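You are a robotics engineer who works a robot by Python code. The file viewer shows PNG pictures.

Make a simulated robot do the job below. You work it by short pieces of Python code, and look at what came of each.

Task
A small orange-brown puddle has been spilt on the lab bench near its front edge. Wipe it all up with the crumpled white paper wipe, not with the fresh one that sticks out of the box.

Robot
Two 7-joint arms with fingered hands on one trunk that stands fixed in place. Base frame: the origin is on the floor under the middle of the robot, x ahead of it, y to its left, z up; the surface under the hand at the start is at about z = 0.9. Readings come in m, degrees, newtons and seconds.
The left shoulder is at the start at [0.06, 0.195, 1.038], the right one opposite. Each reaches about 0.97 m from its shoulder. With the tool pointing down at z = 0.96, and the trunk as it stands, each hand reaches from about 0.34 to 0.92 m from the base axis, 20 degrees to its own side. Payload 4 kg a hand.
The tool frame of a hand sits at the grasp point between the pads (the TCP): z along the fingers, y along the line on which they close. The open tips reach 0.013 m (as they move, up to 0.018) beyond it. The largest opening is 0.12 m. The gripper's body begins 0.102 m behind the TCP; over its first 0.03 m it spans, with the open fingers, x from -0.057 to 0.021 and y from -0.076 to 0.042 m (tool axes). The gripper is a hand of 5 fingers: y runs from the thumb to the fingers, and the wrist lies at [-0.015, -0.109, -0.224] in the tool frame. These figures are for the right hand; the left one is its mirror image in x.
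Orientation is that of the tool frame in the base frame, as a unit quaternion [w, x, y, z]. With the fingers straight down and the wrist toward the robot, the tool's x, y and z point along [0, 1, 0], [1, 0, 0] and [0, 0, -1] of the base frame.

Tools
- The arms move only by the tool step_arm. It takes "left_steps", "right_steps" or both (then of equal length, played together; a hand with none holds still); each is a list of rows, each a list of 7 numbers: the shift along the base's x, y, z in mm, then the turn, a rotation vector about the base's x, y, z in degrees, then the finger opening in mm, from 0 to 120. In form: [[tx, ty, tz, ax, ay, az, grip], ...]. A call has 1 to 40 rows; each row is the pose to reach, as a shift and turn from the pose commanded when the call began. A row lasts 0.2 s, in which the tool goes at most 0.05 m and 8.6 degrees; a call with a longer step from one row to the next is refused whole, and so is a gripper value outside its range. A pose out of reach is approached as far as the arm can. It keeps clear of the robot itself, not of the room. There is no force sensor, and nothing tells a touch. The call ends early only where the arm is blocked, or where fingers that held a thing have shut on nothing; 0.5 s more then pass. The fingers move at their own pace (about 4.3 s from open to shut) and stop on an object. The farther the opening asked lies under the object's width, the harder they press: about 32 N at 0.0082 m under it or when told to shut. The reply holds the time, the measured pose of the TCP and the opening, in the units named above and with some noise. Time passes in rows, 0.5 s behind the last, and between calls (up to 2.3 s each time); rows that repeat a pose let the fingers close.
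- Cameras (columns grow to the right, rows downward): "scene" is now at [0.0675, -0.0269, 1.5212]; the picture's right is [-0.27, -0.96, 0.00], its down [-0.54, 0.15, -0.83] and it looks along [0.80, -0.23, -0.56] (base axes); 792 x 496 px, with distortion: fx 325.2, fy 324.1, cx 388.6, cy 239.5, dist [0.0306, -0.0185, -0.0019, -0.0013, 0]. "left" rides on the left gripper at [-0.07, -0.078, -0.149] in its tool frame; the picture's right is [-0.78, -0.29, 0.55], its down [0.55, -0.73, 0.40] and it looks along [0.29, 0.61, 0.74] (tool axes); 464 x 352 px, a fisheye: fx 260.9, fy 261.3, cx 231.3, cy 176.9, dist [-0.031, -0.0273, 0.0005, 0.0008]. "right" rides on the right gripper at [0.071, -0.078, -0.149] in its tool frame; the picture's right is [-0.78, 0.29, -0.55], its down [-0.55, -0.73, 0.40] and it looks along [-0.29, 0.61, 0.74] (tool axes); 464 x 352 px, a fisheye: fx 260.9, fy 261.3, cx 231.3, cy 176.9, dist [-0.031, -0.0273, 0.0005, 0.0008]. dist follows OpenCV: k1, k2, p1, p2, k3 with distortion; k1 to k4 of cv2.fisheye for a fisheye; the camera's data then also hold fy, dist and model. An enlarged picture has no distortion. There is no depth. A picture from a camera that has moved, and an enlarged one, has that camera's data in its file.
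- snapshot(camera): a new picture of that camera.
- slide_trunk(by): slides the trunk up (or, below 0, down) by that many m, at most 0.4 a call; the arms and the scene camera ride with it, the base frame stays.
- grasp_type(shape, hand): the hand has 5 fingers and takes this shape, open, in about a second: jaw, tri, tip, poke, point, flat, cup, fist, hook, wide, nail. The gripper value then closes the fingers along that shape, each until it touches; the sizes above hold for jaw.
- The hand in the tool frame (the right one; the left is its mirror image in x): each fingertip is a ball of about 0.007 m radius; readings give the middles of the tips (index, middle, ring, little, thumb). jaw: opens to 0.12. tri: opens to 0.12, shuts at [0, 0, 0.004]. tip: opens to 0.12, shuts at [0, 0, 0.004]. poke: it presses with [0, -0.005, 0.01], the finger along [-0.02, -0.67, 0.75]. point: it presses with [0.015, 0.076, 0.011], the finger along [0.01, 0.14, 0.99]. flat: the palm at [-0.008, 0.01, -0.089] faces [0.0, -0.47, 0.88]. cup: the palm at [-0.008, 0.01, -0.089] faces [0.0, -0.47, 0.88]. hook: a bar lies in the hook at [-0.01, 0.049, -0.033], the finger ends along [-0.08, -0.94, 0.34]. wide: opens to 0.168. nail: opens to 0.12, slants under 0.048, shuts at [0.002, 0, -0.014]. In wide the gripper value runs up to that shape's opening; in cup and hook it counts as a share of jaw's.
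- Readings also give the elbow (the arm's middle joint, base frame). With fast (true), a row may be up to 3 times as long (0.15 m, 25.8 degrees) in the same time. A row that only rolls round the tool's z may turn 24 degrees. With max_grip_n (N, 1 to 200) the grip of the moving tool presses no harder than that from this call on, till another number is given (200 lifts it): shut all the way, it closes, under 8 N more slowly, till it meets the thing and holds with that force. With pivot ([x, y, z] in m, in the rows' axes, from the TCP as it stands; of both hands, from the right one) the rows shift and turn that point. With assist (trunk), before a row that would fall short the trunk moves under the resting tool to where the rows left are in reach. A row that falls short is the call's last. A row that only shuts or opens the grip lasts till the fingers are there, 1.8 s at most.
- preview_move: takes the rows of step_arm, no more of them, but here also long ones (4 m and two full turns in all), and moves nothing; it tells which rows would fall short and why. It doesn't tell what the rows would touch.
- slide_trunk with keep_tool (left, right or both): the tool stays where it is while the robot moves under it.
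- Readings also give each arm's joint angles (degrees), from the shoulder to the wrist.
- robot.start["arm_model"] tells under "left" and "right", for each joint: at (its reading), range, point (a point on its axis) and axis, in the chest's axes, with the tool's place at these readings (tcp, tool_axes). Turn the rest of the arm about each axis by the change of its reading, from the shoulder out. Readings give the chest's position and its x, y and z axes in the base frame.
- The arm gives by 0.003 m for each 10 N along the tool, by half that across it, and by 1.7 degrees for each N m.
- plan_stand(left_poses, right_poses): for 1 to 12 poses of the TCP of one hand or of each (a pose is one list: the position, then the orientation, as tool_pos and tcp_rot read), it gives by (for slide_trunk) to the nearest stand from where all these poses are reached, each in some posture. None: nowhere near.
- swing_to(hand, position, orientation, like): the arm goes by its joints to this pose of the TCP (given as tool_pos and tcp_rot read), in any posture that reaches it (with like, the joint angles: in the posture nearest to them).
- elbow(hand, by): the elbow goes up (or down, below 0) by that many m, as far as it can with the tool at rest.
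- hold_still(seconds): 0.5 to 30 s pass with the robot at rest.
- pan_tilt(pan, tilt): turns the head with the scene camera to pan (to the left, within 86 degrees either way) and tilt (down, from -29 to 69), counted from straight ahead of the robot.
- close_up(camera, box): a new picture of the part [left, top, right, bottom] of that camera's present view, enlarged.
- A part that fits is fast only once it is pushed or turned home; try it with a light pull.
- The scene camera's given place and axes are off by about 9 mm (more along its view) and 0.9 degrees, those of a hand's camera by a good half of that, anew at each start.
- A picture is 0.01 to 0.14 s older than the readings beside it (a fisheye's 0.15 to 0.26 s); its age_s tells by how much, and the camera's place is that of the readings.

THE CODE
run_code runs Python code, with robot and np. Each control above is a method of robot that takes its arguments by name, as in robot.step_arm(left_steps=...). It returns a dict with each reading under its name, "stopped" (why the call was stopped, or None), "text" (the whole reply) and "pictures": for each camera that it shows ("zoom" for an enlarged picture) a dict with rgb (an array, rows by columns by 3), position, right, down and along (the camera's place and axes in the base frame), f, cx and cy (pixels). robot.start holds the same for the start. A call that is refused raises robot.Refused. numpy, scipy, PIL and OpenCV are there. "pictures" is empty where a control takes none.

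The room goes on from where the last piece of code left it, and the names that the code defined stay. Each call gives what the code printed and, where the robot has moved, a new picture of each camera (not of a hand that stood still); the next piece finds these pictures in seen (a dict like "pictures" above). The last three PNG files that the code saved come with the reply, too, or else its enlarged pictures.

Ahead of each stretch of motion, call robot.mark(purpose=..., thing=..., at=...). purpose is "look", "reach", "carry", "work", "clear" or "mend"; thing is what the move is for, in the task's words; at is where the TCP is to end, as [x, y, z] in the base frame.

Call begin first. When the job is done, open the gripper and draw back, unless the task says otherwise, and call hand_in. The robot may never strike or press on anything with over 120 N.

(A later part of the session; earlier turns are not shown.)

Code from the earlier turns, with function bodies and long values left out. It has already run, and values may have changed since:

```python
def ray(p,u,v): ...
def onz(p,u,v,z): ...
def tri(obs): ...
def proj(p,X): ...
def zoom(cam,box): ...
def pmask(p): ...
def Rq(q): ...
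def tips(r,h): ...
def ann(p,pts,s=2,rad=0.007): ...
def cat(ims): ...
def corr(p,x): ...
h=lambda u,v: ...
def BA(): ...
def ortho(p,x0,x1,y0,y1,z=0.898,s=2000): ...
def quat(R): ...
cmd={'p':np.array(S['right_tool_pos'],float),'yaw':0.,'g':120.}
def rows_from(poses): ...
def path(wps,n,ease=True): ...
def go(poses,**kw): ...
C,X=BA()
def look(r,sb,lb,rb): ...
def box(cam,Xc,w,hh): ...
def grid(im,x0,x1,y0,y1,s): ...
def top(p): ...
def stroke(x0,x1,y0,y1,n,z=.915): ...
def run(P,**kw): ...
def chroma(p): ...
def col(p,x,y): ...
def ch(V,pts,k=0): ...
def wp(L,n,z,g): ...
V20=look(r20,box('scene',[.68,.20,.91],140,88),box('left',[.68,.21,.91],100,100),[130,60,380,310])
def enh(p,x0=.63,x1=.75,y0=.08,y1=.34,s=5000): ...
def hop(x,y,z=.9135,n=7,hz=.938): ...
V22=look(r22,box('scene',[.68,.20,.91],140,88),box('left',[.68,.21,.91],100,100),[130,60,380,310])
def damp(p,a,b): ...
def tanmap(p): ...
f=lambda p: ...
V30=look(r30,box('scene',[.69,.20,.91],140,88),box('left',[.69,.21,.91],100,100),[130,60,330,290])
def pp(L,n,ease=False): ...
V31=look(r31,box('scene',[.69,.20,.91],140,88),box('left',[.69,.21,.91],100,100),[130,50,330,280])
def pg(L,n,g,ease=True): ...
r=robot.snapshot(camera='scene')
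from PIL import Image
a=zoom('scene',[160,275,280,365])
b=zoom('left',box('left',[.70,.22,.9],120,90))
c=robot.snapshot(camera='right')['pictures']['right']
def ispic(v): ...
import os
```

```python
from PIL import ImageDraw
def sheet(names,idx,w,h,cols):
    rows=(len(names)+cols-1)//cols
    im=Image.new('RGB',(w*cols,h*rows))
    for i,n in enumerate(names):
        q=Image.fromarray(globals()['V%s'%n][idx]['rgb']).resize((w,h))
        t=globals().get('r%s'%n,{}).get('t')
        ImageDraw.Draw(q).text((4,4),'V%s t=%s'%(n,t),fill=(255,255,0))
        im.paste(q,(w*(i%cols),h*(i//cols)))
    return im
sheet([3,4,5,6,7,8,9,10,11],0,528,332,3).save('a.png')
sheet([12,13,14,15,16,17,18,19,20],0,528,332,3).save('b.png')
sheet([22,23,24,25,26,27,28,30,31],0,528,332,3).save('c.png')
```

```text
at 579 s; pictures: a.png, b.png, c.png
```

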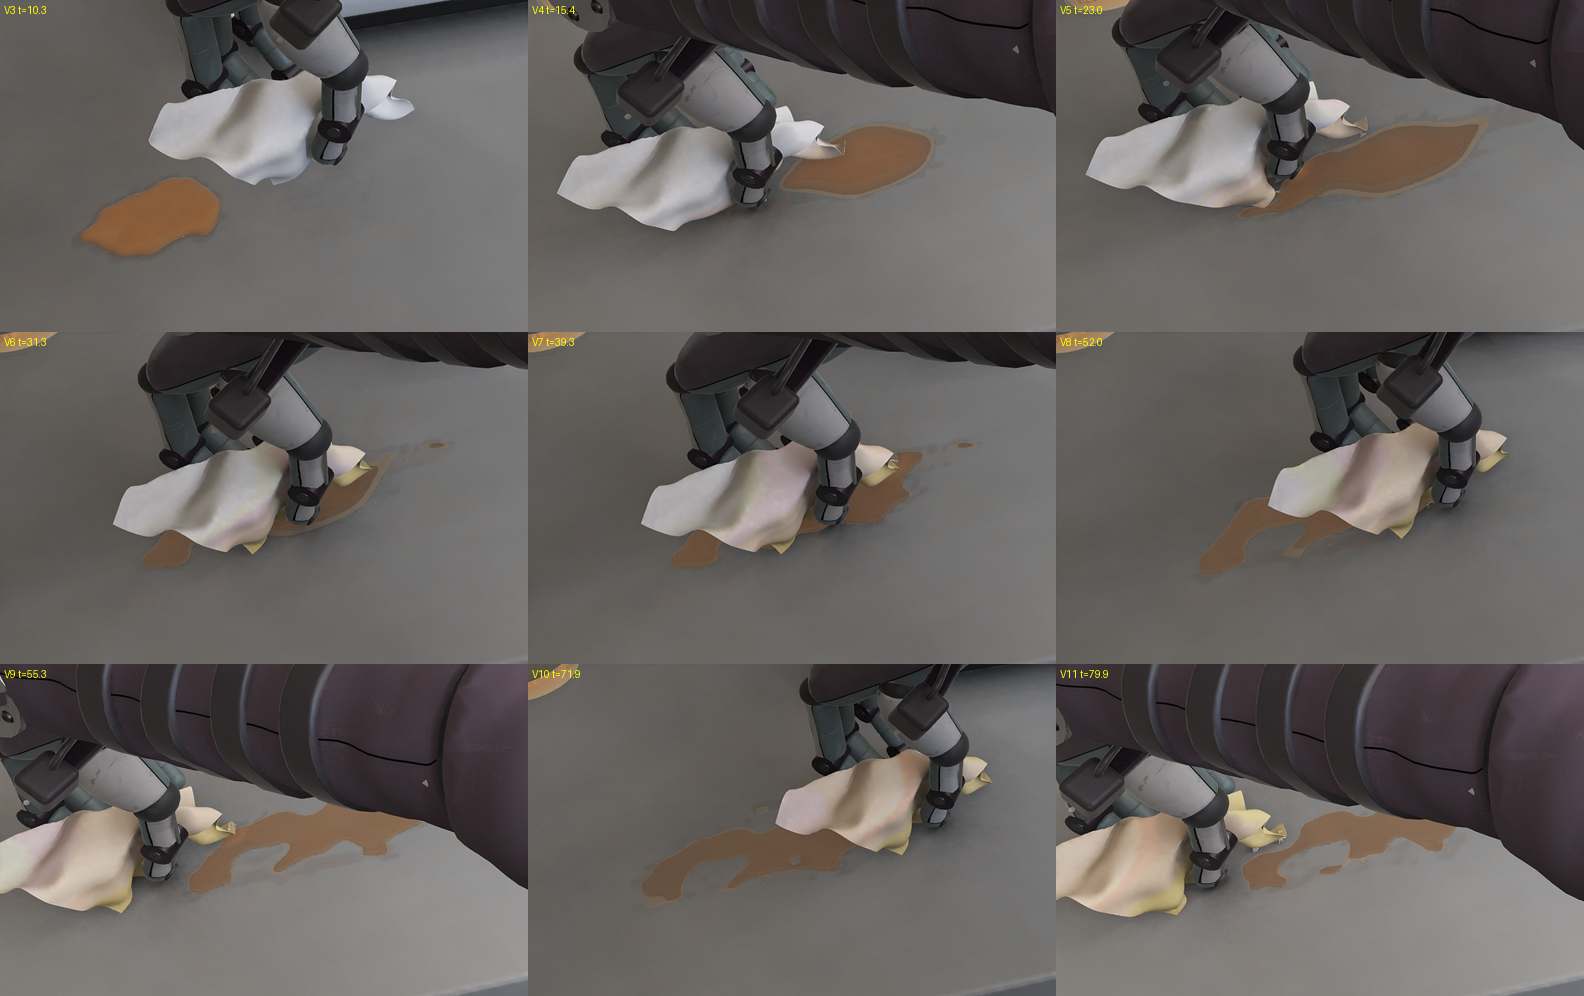

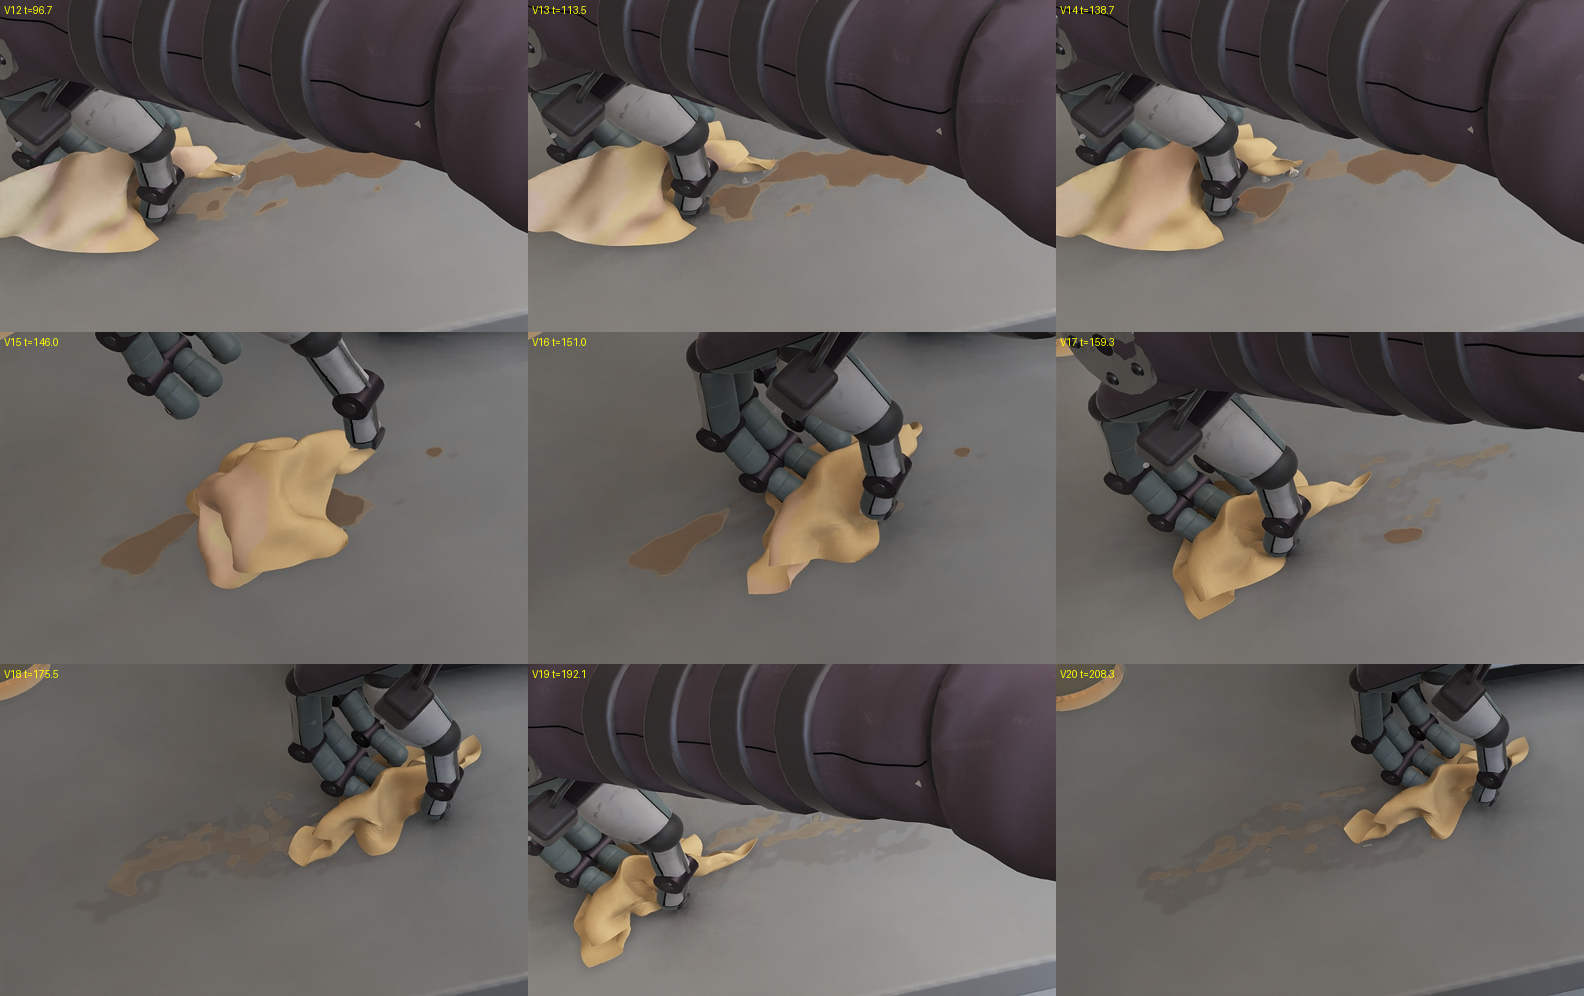

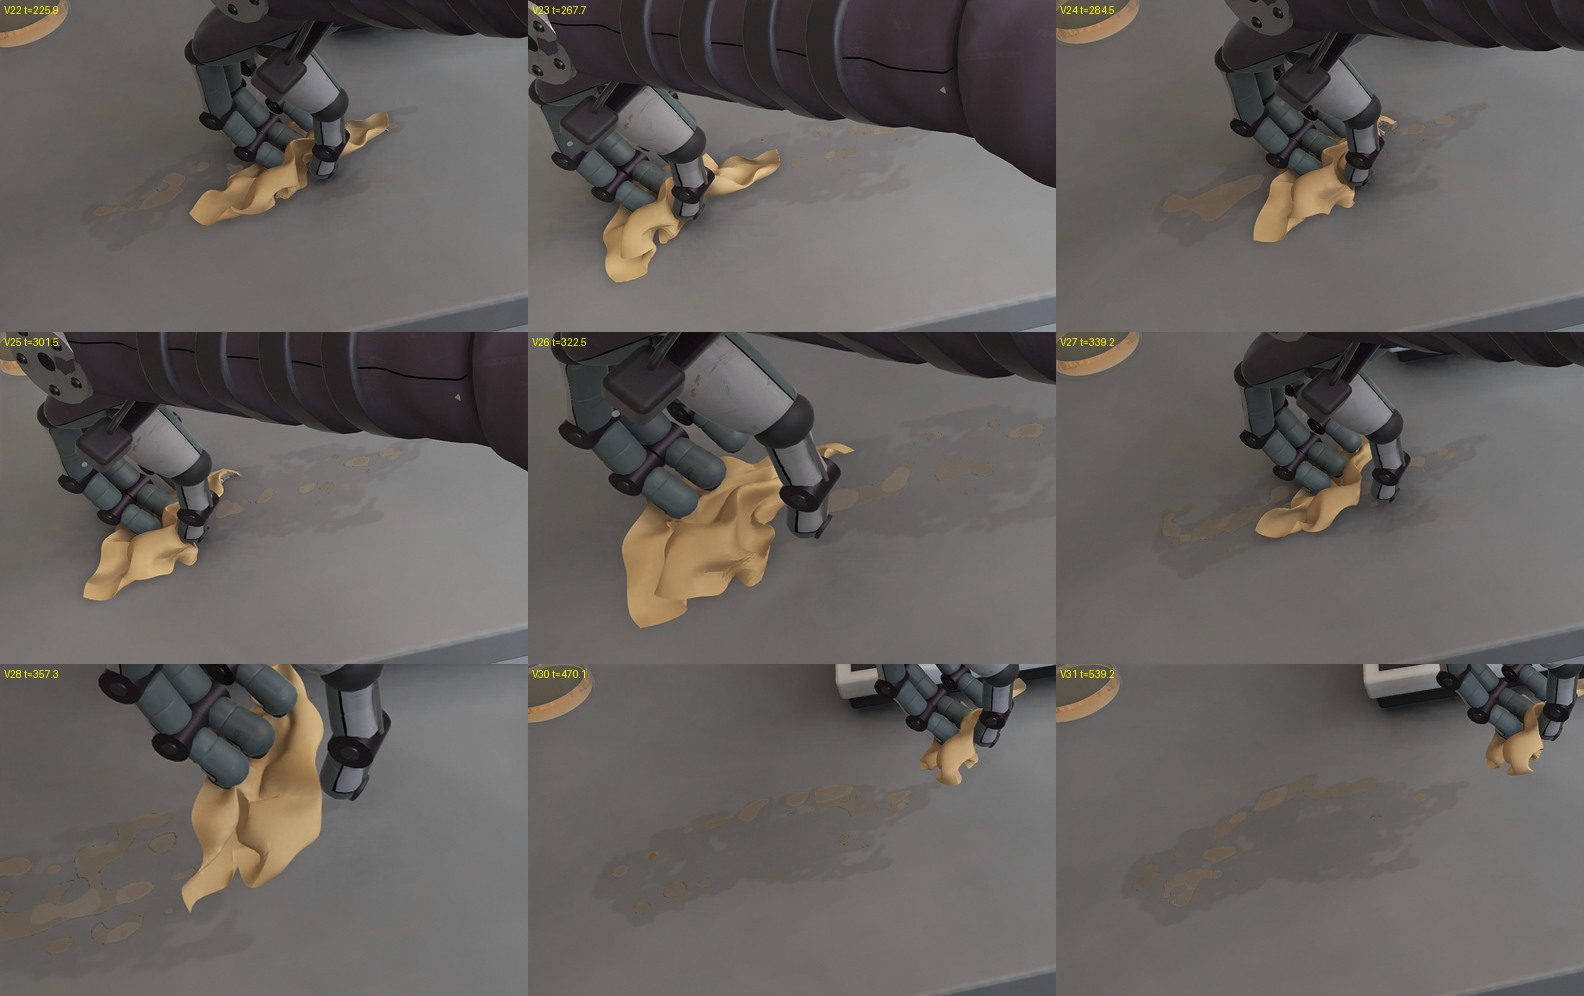

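```python
now=[corr(zoom('scene',box('scene',[.70,.215,.9],105,66)),C[0]),corr(zoom('left',box('left',[.70,.22,.9],110,110)),C[2])]
ims=[]
for n,Vv in (('20',V20),('22',V22),('30',V30),('31',V31),('now',now)):
    e=enh(Vv[0]);q=Image.fromarray(e);ImageDraw.Draw(q).text((30,30),n,fill=(255,0,0));ims.append(q)
    try: print(n,tanmap(Vv[0])[1:])
    except Exception as ex: print(n,ex)
print(ims[0].size)
w,h=ims[0].size
if w>h:
    A=Image.new('RGB',(w,h*3));B=Image.new('RGB',(w,h*2))
    for i in range(2):B.paste(ims[i],(0,h*i))
    for i in range(3):A.paste(ims[2+i],(0,h*i))
else:
    A=Image.new('RGB',(w*3,h));B=Image.new('RGB',(w*2,h))
    for i in range(2):B.paste(ims[i],(w*i,0))
    for i in range(3):A.paste(ims[2+i],(w*i,0))
B.save('a.png');A.save('b.png')
Image.fromarray(zoom('scene',box('scene',[.68,.275,.9],42,27))['rgb']).save('c.png')
```

```text
20 (np.float64(1470.375), array([0.154, 0.183, 0.202]))
22 (np.float64(626.3125), array([0.163, 0.192, 0.217]))
30 (np.float64(1736.875), array([0.149, 0.179, 0.207]))
31 (np.float64(2039.1875), array([0.146, 0.172, 0.201]))
now (np.float64(1407.875), array([0.145, 0.169, 0.198]))
(1300, 600)
at 579 s; pictures: a.png, b.png, c.png
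```

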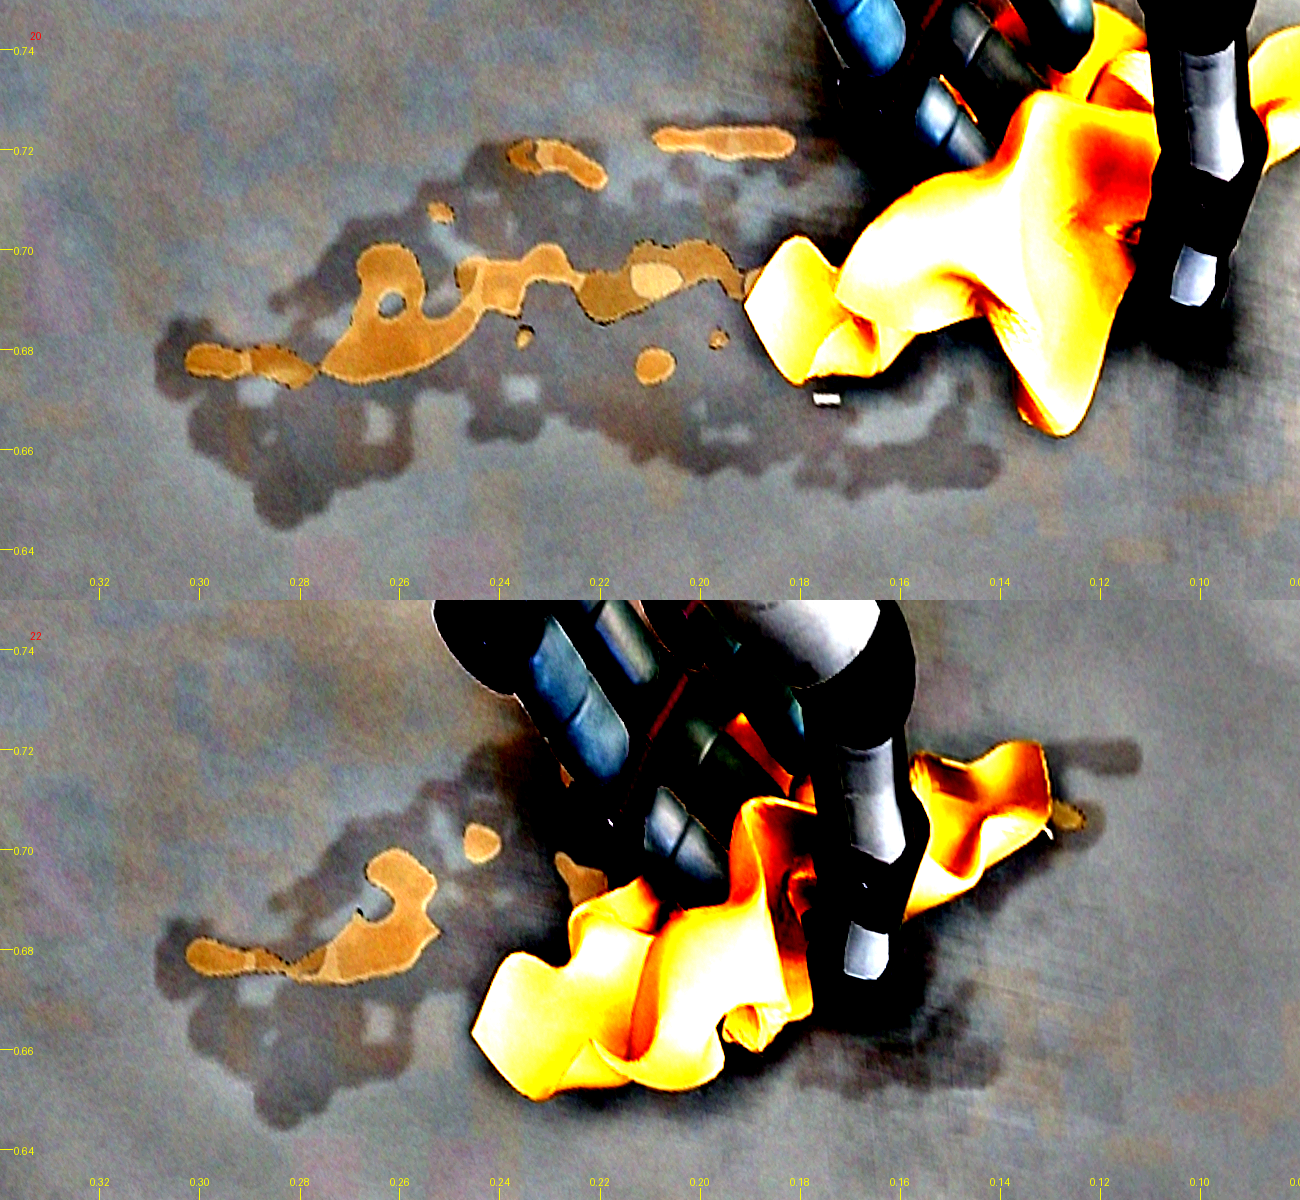

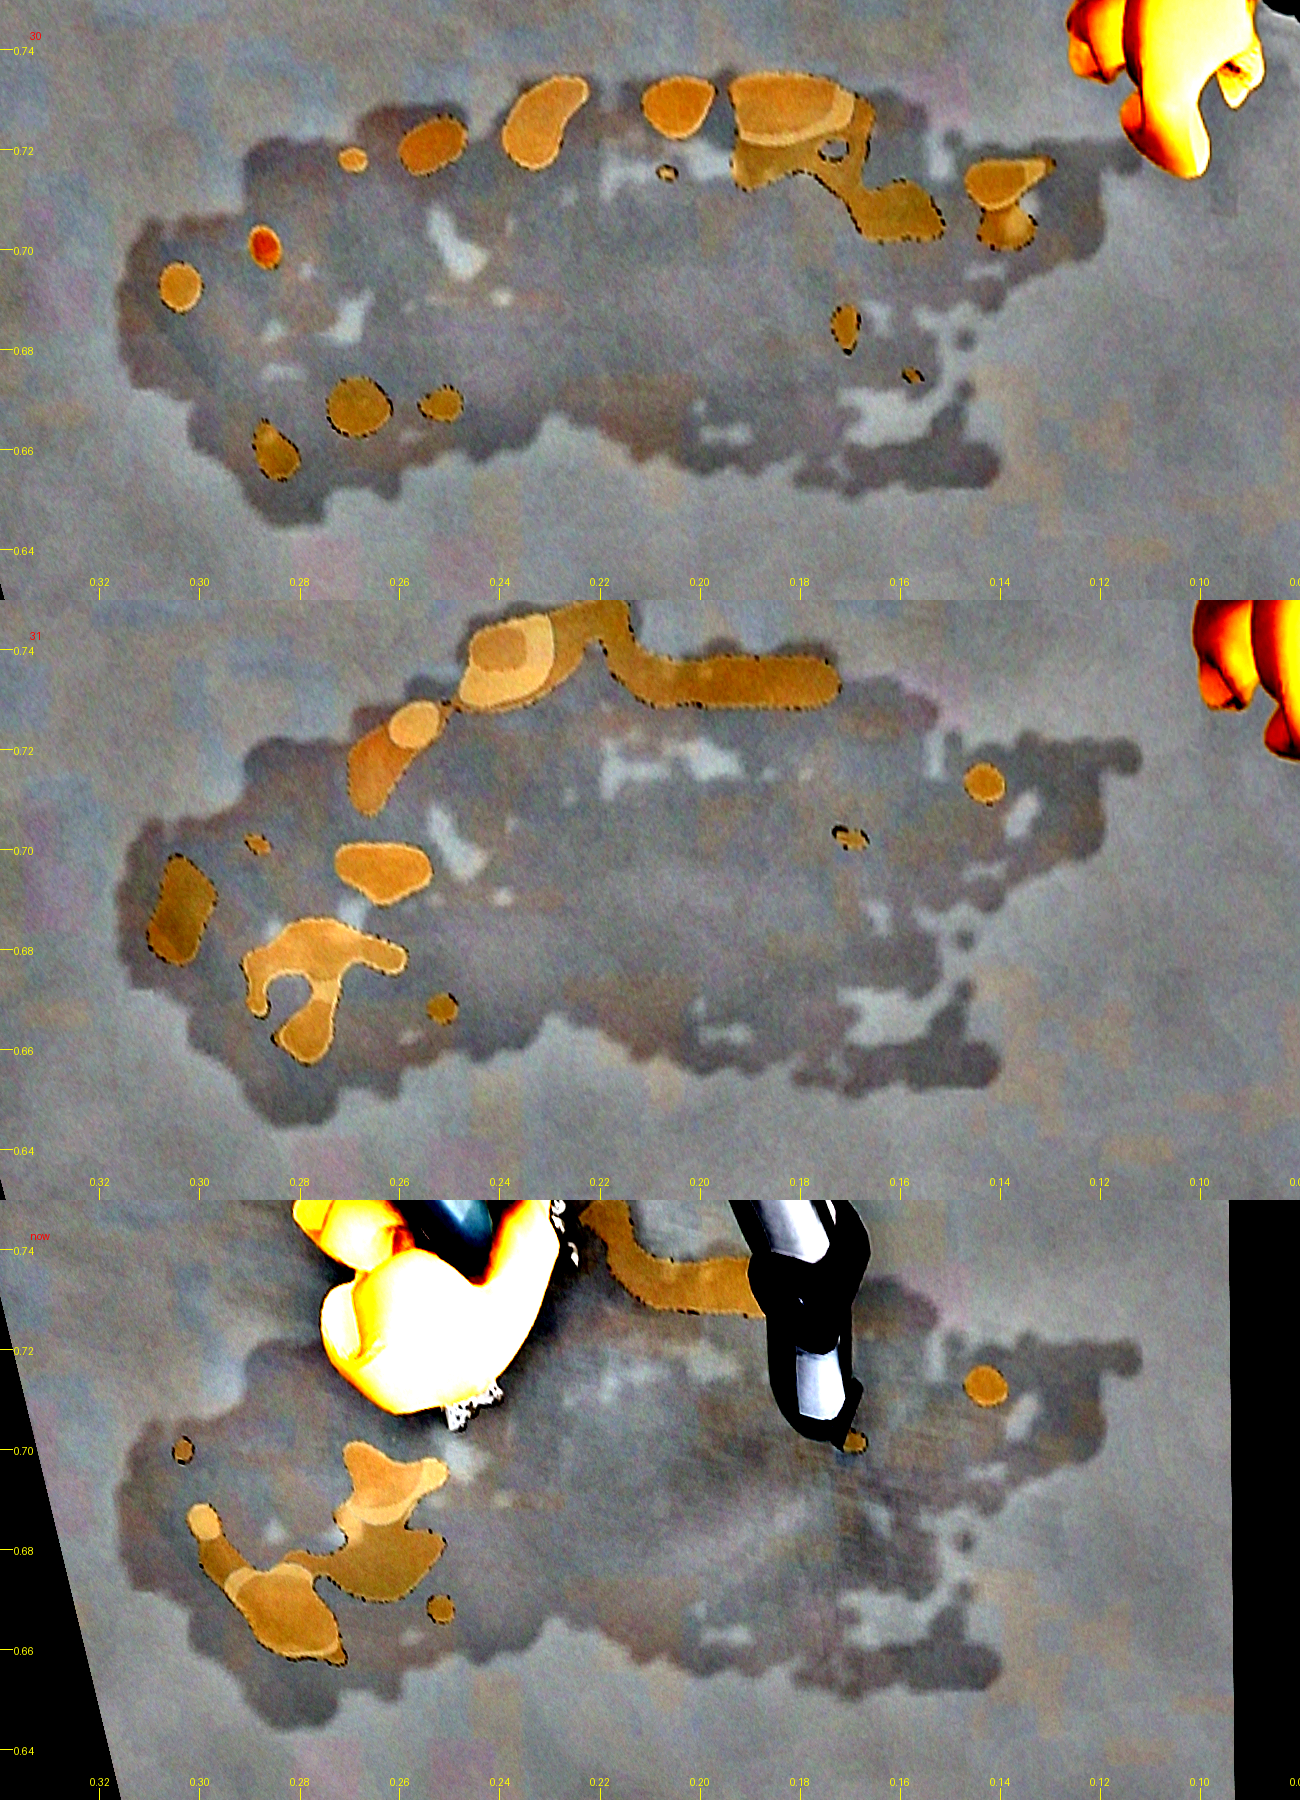

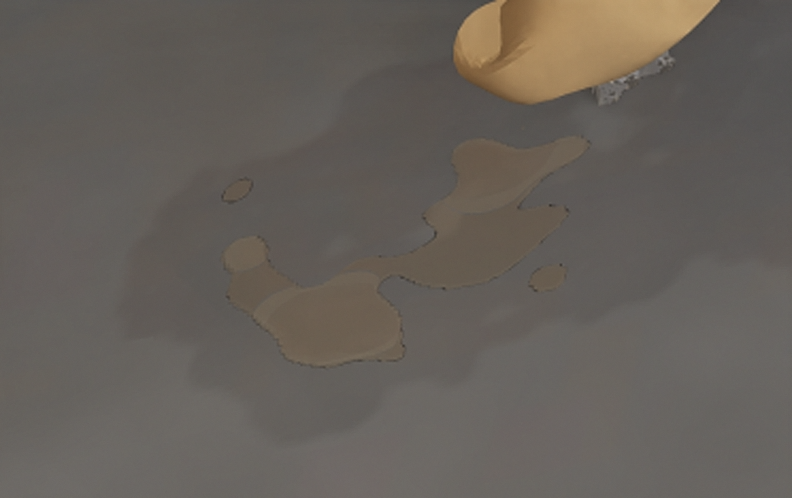

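```python
a=zoom('right',[190,140,300,230]);b=zoom('right',[196,170,226,200]);c=zoom('scene',box('scene',[.725,.245,.91],36,24))
Image.fromarray(a['rgb']).resize((928,928)).save('a.png');Image.fromarray(b['rgb']).save('b.png');Image.fromarray(c['rgb']).save('c.png')
```

```text
at 579 s; pictures: a.png, b.png, c.png
```

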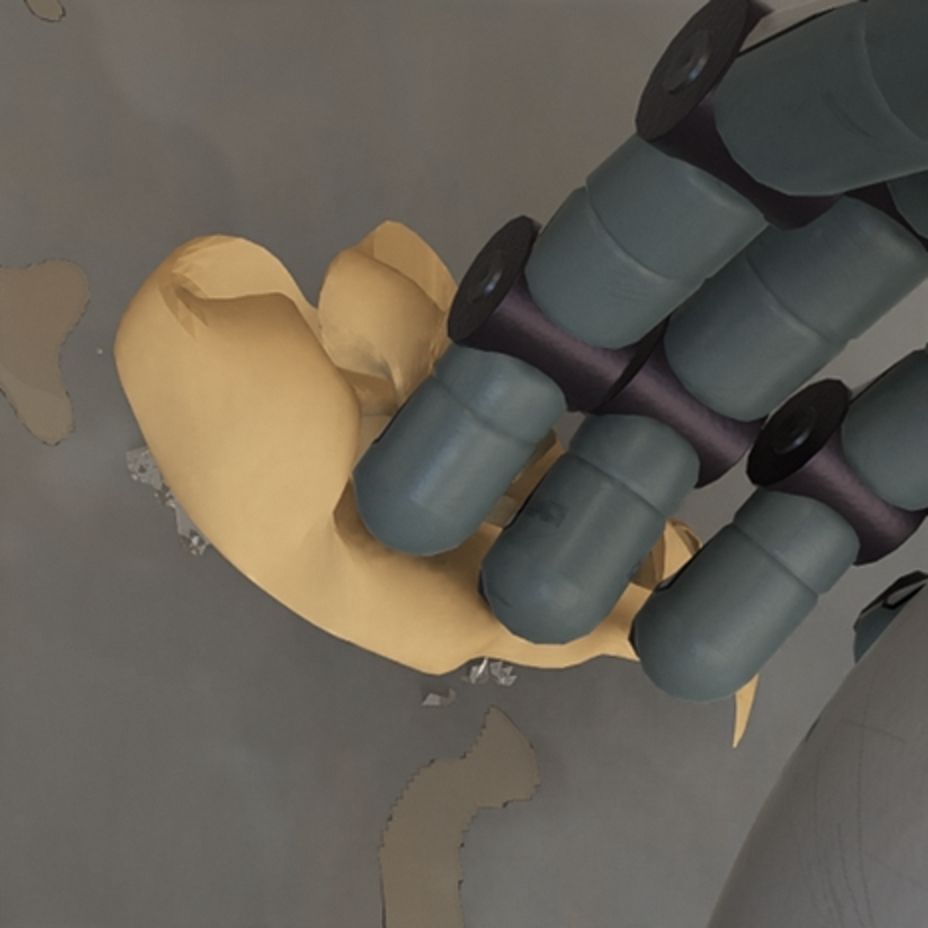

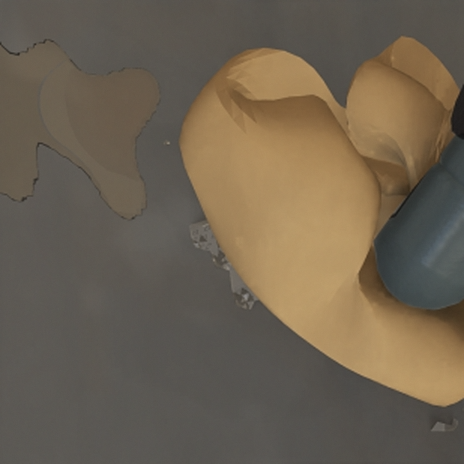

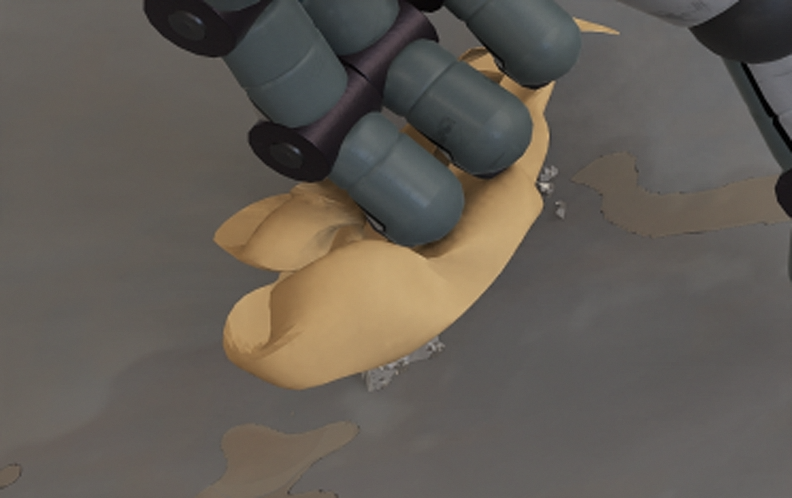

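```python
robot.mark(purpose='work',thing='orange-brown puddle',at=[0.716,0.205,0.922])
Q=[zoom('right',[190,150,290,250])]
for i in range(2):
    r=robot.hold_still(seconds=15)
    Q.append(zoom('right',[190,150,290,250]))
print(r['t'])
Image.fromarray(np.hstack([q['rgb'] for q in Q])).resize((1856,619)).save('a.png')
```

```text
609.3
at 609 s; pictures: scene, a.png
```

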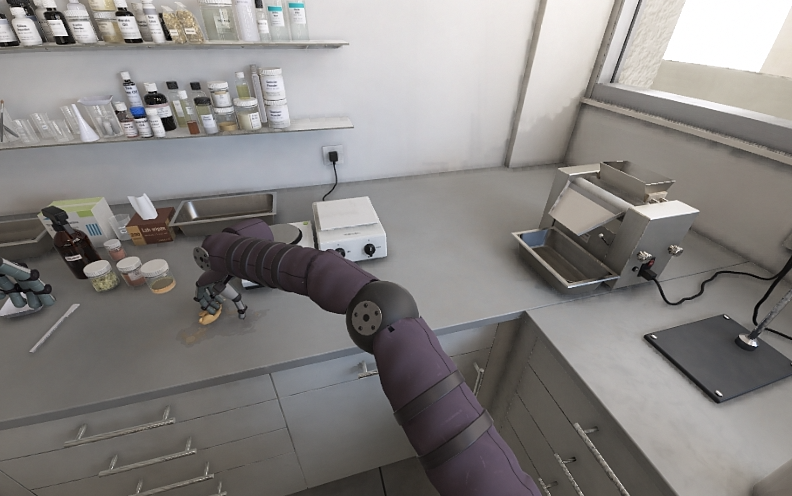

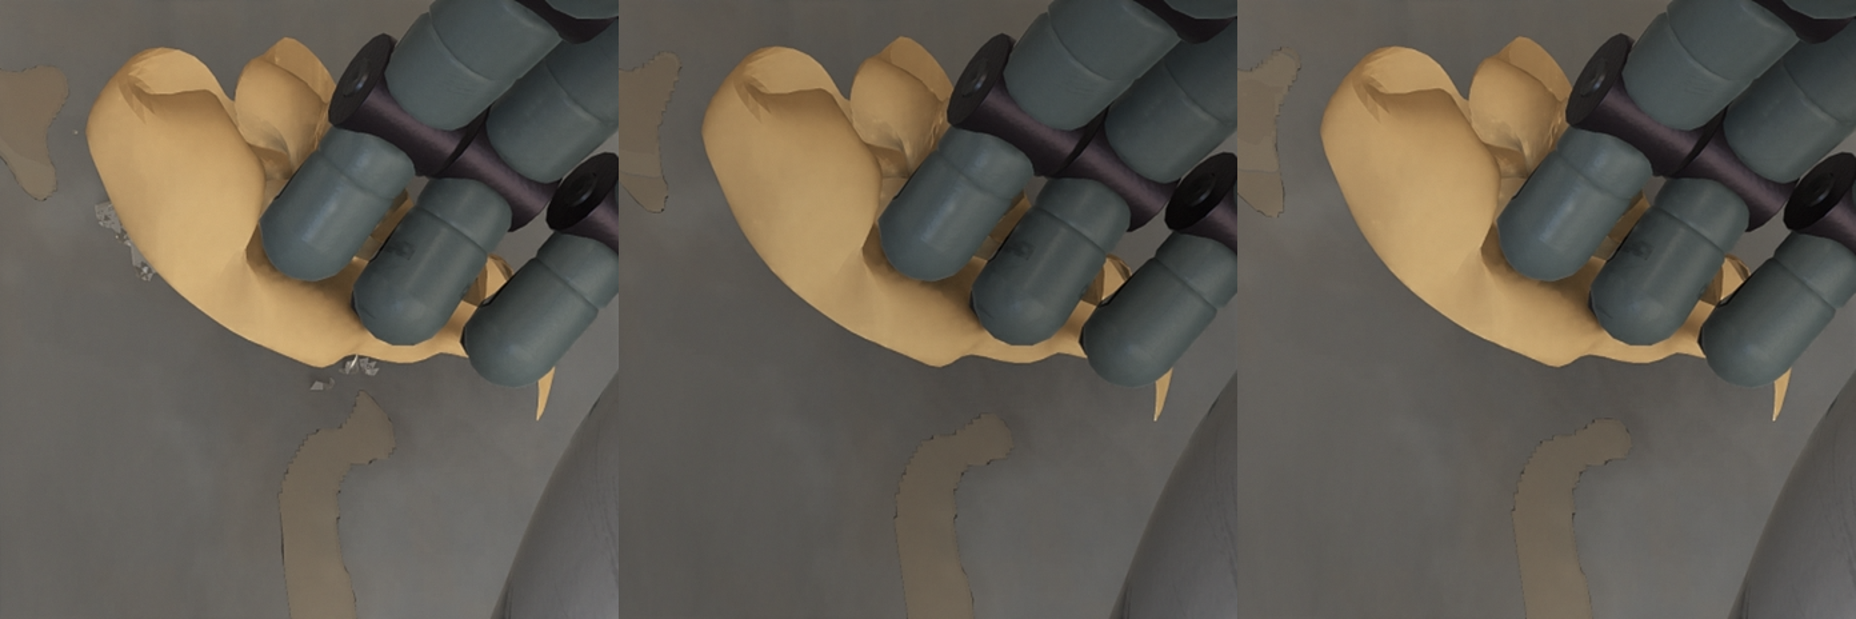

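```python
now2=[corr(zoom('scene',box('scene',[.70,.215,.9],105,66)),C[0]),corr(zoom('left',box('left',[.71,.23,.9],110,110)),C[2])]
A=np.vstack([enh(now[0],.63,.79),enh(now2[0],.63,.79)]);Image.fromarray(A).save('a.png')
A=np.vstack([enh(now[1],.63,.79),enh(now2[1],.63,.79)]);Image.fromarray(A).save('b.png')
print(tanmap(now[0])[1:],tanmap(now2[0])[1:])
```

```text
(np.float64(1407.875), array([0.145, 0.169, 0.198])) (np.float64(1840.0625), array([0.143, 0.161, 0.182]))
at 609 s; pictures: a.png, b.png
```

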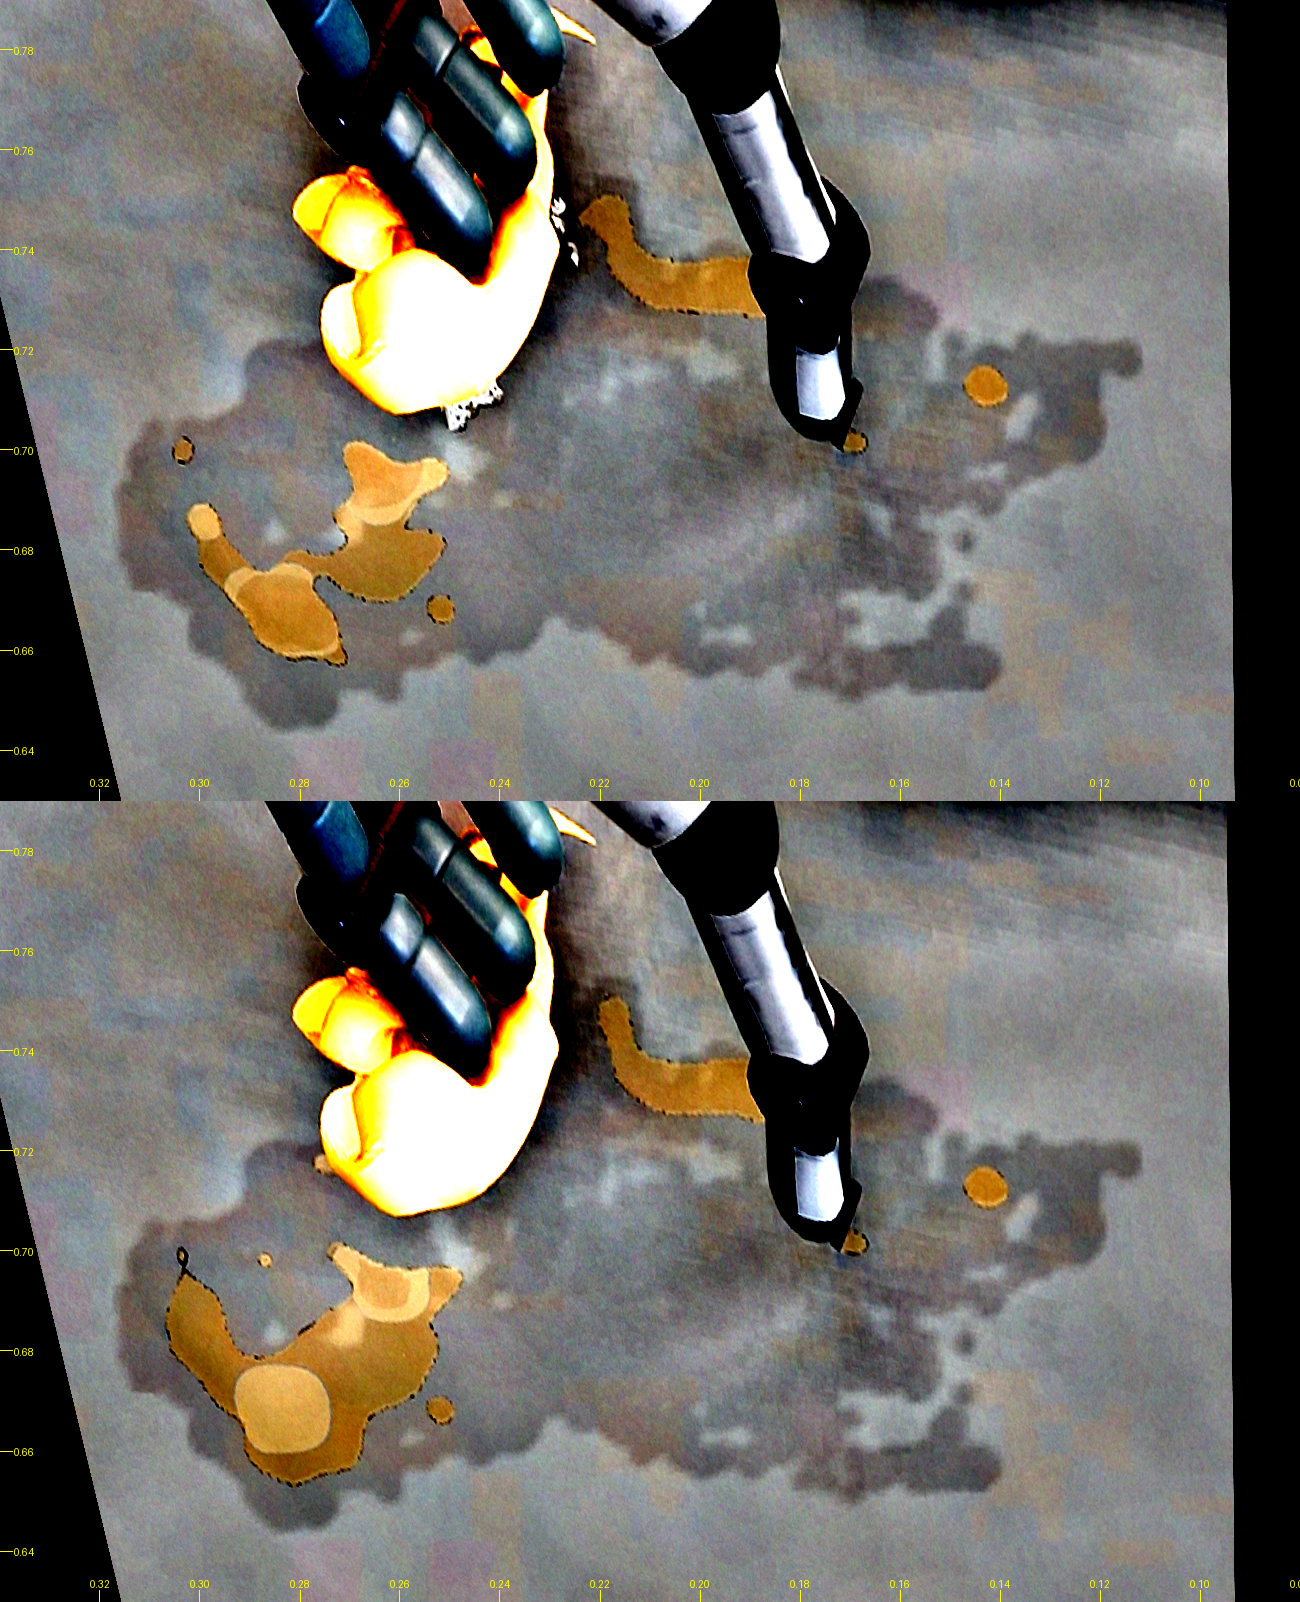

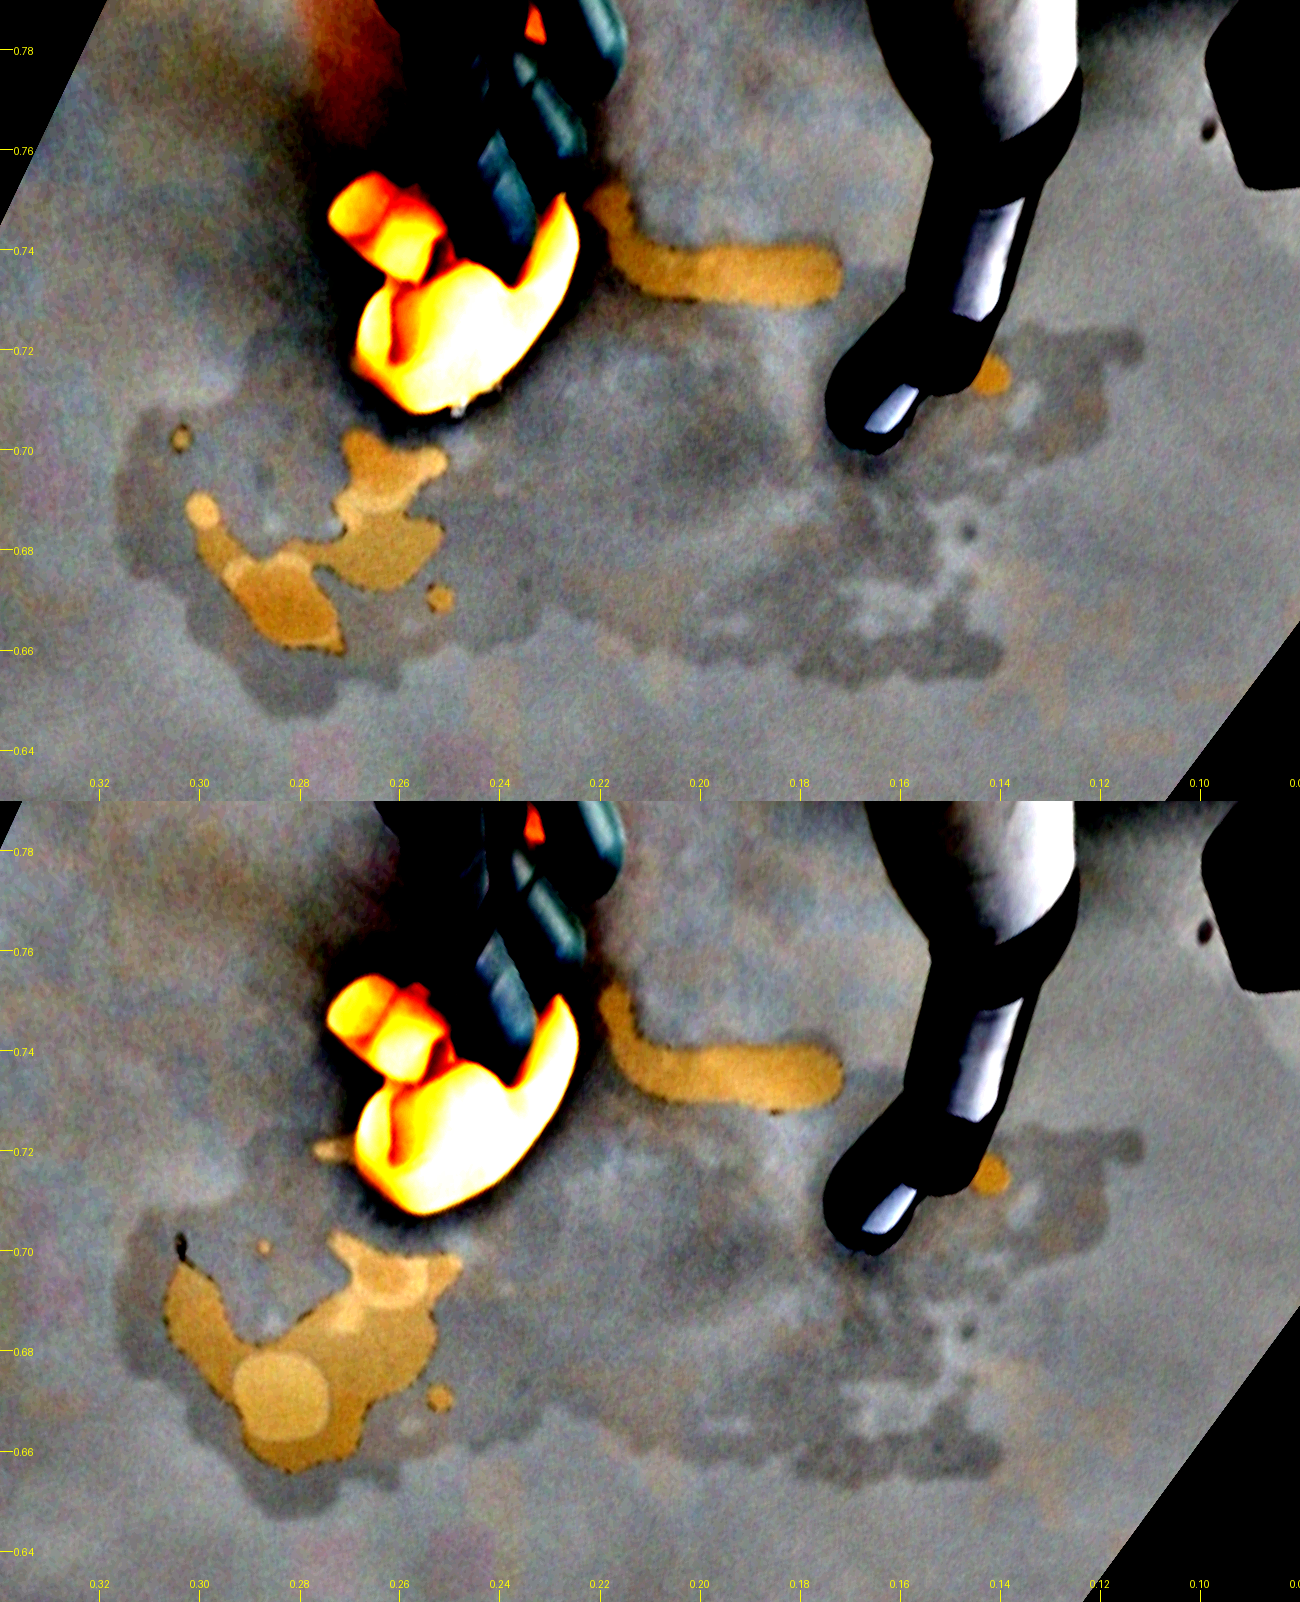

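```python
def dab(x,y,z=.922,hz=.948,n=9,yaw=None):
    x0,y0=cmd['p'][:2];w0=cmd['yaw'];w=w0 if yaw is None else yaw;g=cmd['g']
    return [[*q[:4],g] for q in path([[x0+.02*(x-x0),y0+.02*(y-y0),hz-.006,w0+.02*(w-w0),g],[(x+x0)/2,(y+y0)/2,hz,(w+w0)/2,g],[x0+.98*(x-x0),y0+.98*(y-y0),hz-.006,w0+.98*(w-w0),g],[x,y,z,w,g]],n)]
def views():
    return [corr(zoom('scene',box('scene',[.705,.22,.9],112,70)),C[0]),corr(zoom('left',box('left',[.71,.22,.9],120,120)),C[2]),corr(zoom('right',[110,90,350,330]),C[1])]
robot.mark(purpose='work',thing='orange-brown puddle',at=[0.663,0.230,0.922])
r=run(dab(.663,.230,n=11))
W1=views()
r=robot.hold_still(seconds=12)
W2=views()
Image.fromarray(np.vstack([enh(W1[0],.62,.78),enh(W2[0],.62,.78)])).save('a.png')
Image.fromarray(np.vstack([enh(W1[1],.62,.78),enh(W2[1],.62,.78)])).save('b.png')
Image.fromarray(np.hstack([W1[2]['rgb'],W2[2]['rgb']])).resize((1600,800)).save('c.png')
```

```text
{'stopped': None, 't': 611.8, 'right_tool_pos': [0.6612, 0.2287, 0.9234], 'right_tcp_rot': [0.001, 0.258, 0.966, 0.0], 'right_grip_width': 0.0608, 'right_shape': 'jaw', 'right_fingertips': [[0.0057, 0.0377, 0.005], [-0.0107, 0.0382, 0.0043], [-0.027, 0.0386, 0.0001], [-0.042, 0.0405, -0.0144], [-0.0008, -0.0393, 0.0042]], 'right_joint angles': [-25.0, 59.9, 21.8, 66.4, -30.4, 36.5, -9.0], 'right_elbow': [0.3469, -0.1063, 1.2263], "right joints allow a turn about the tool's z of": [100.0, -30.0], 'chest position': [0.0027, 0.0015, 1.0367]}
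at 624 s; pictures: scene, right, a.png, b.png, c.png
```

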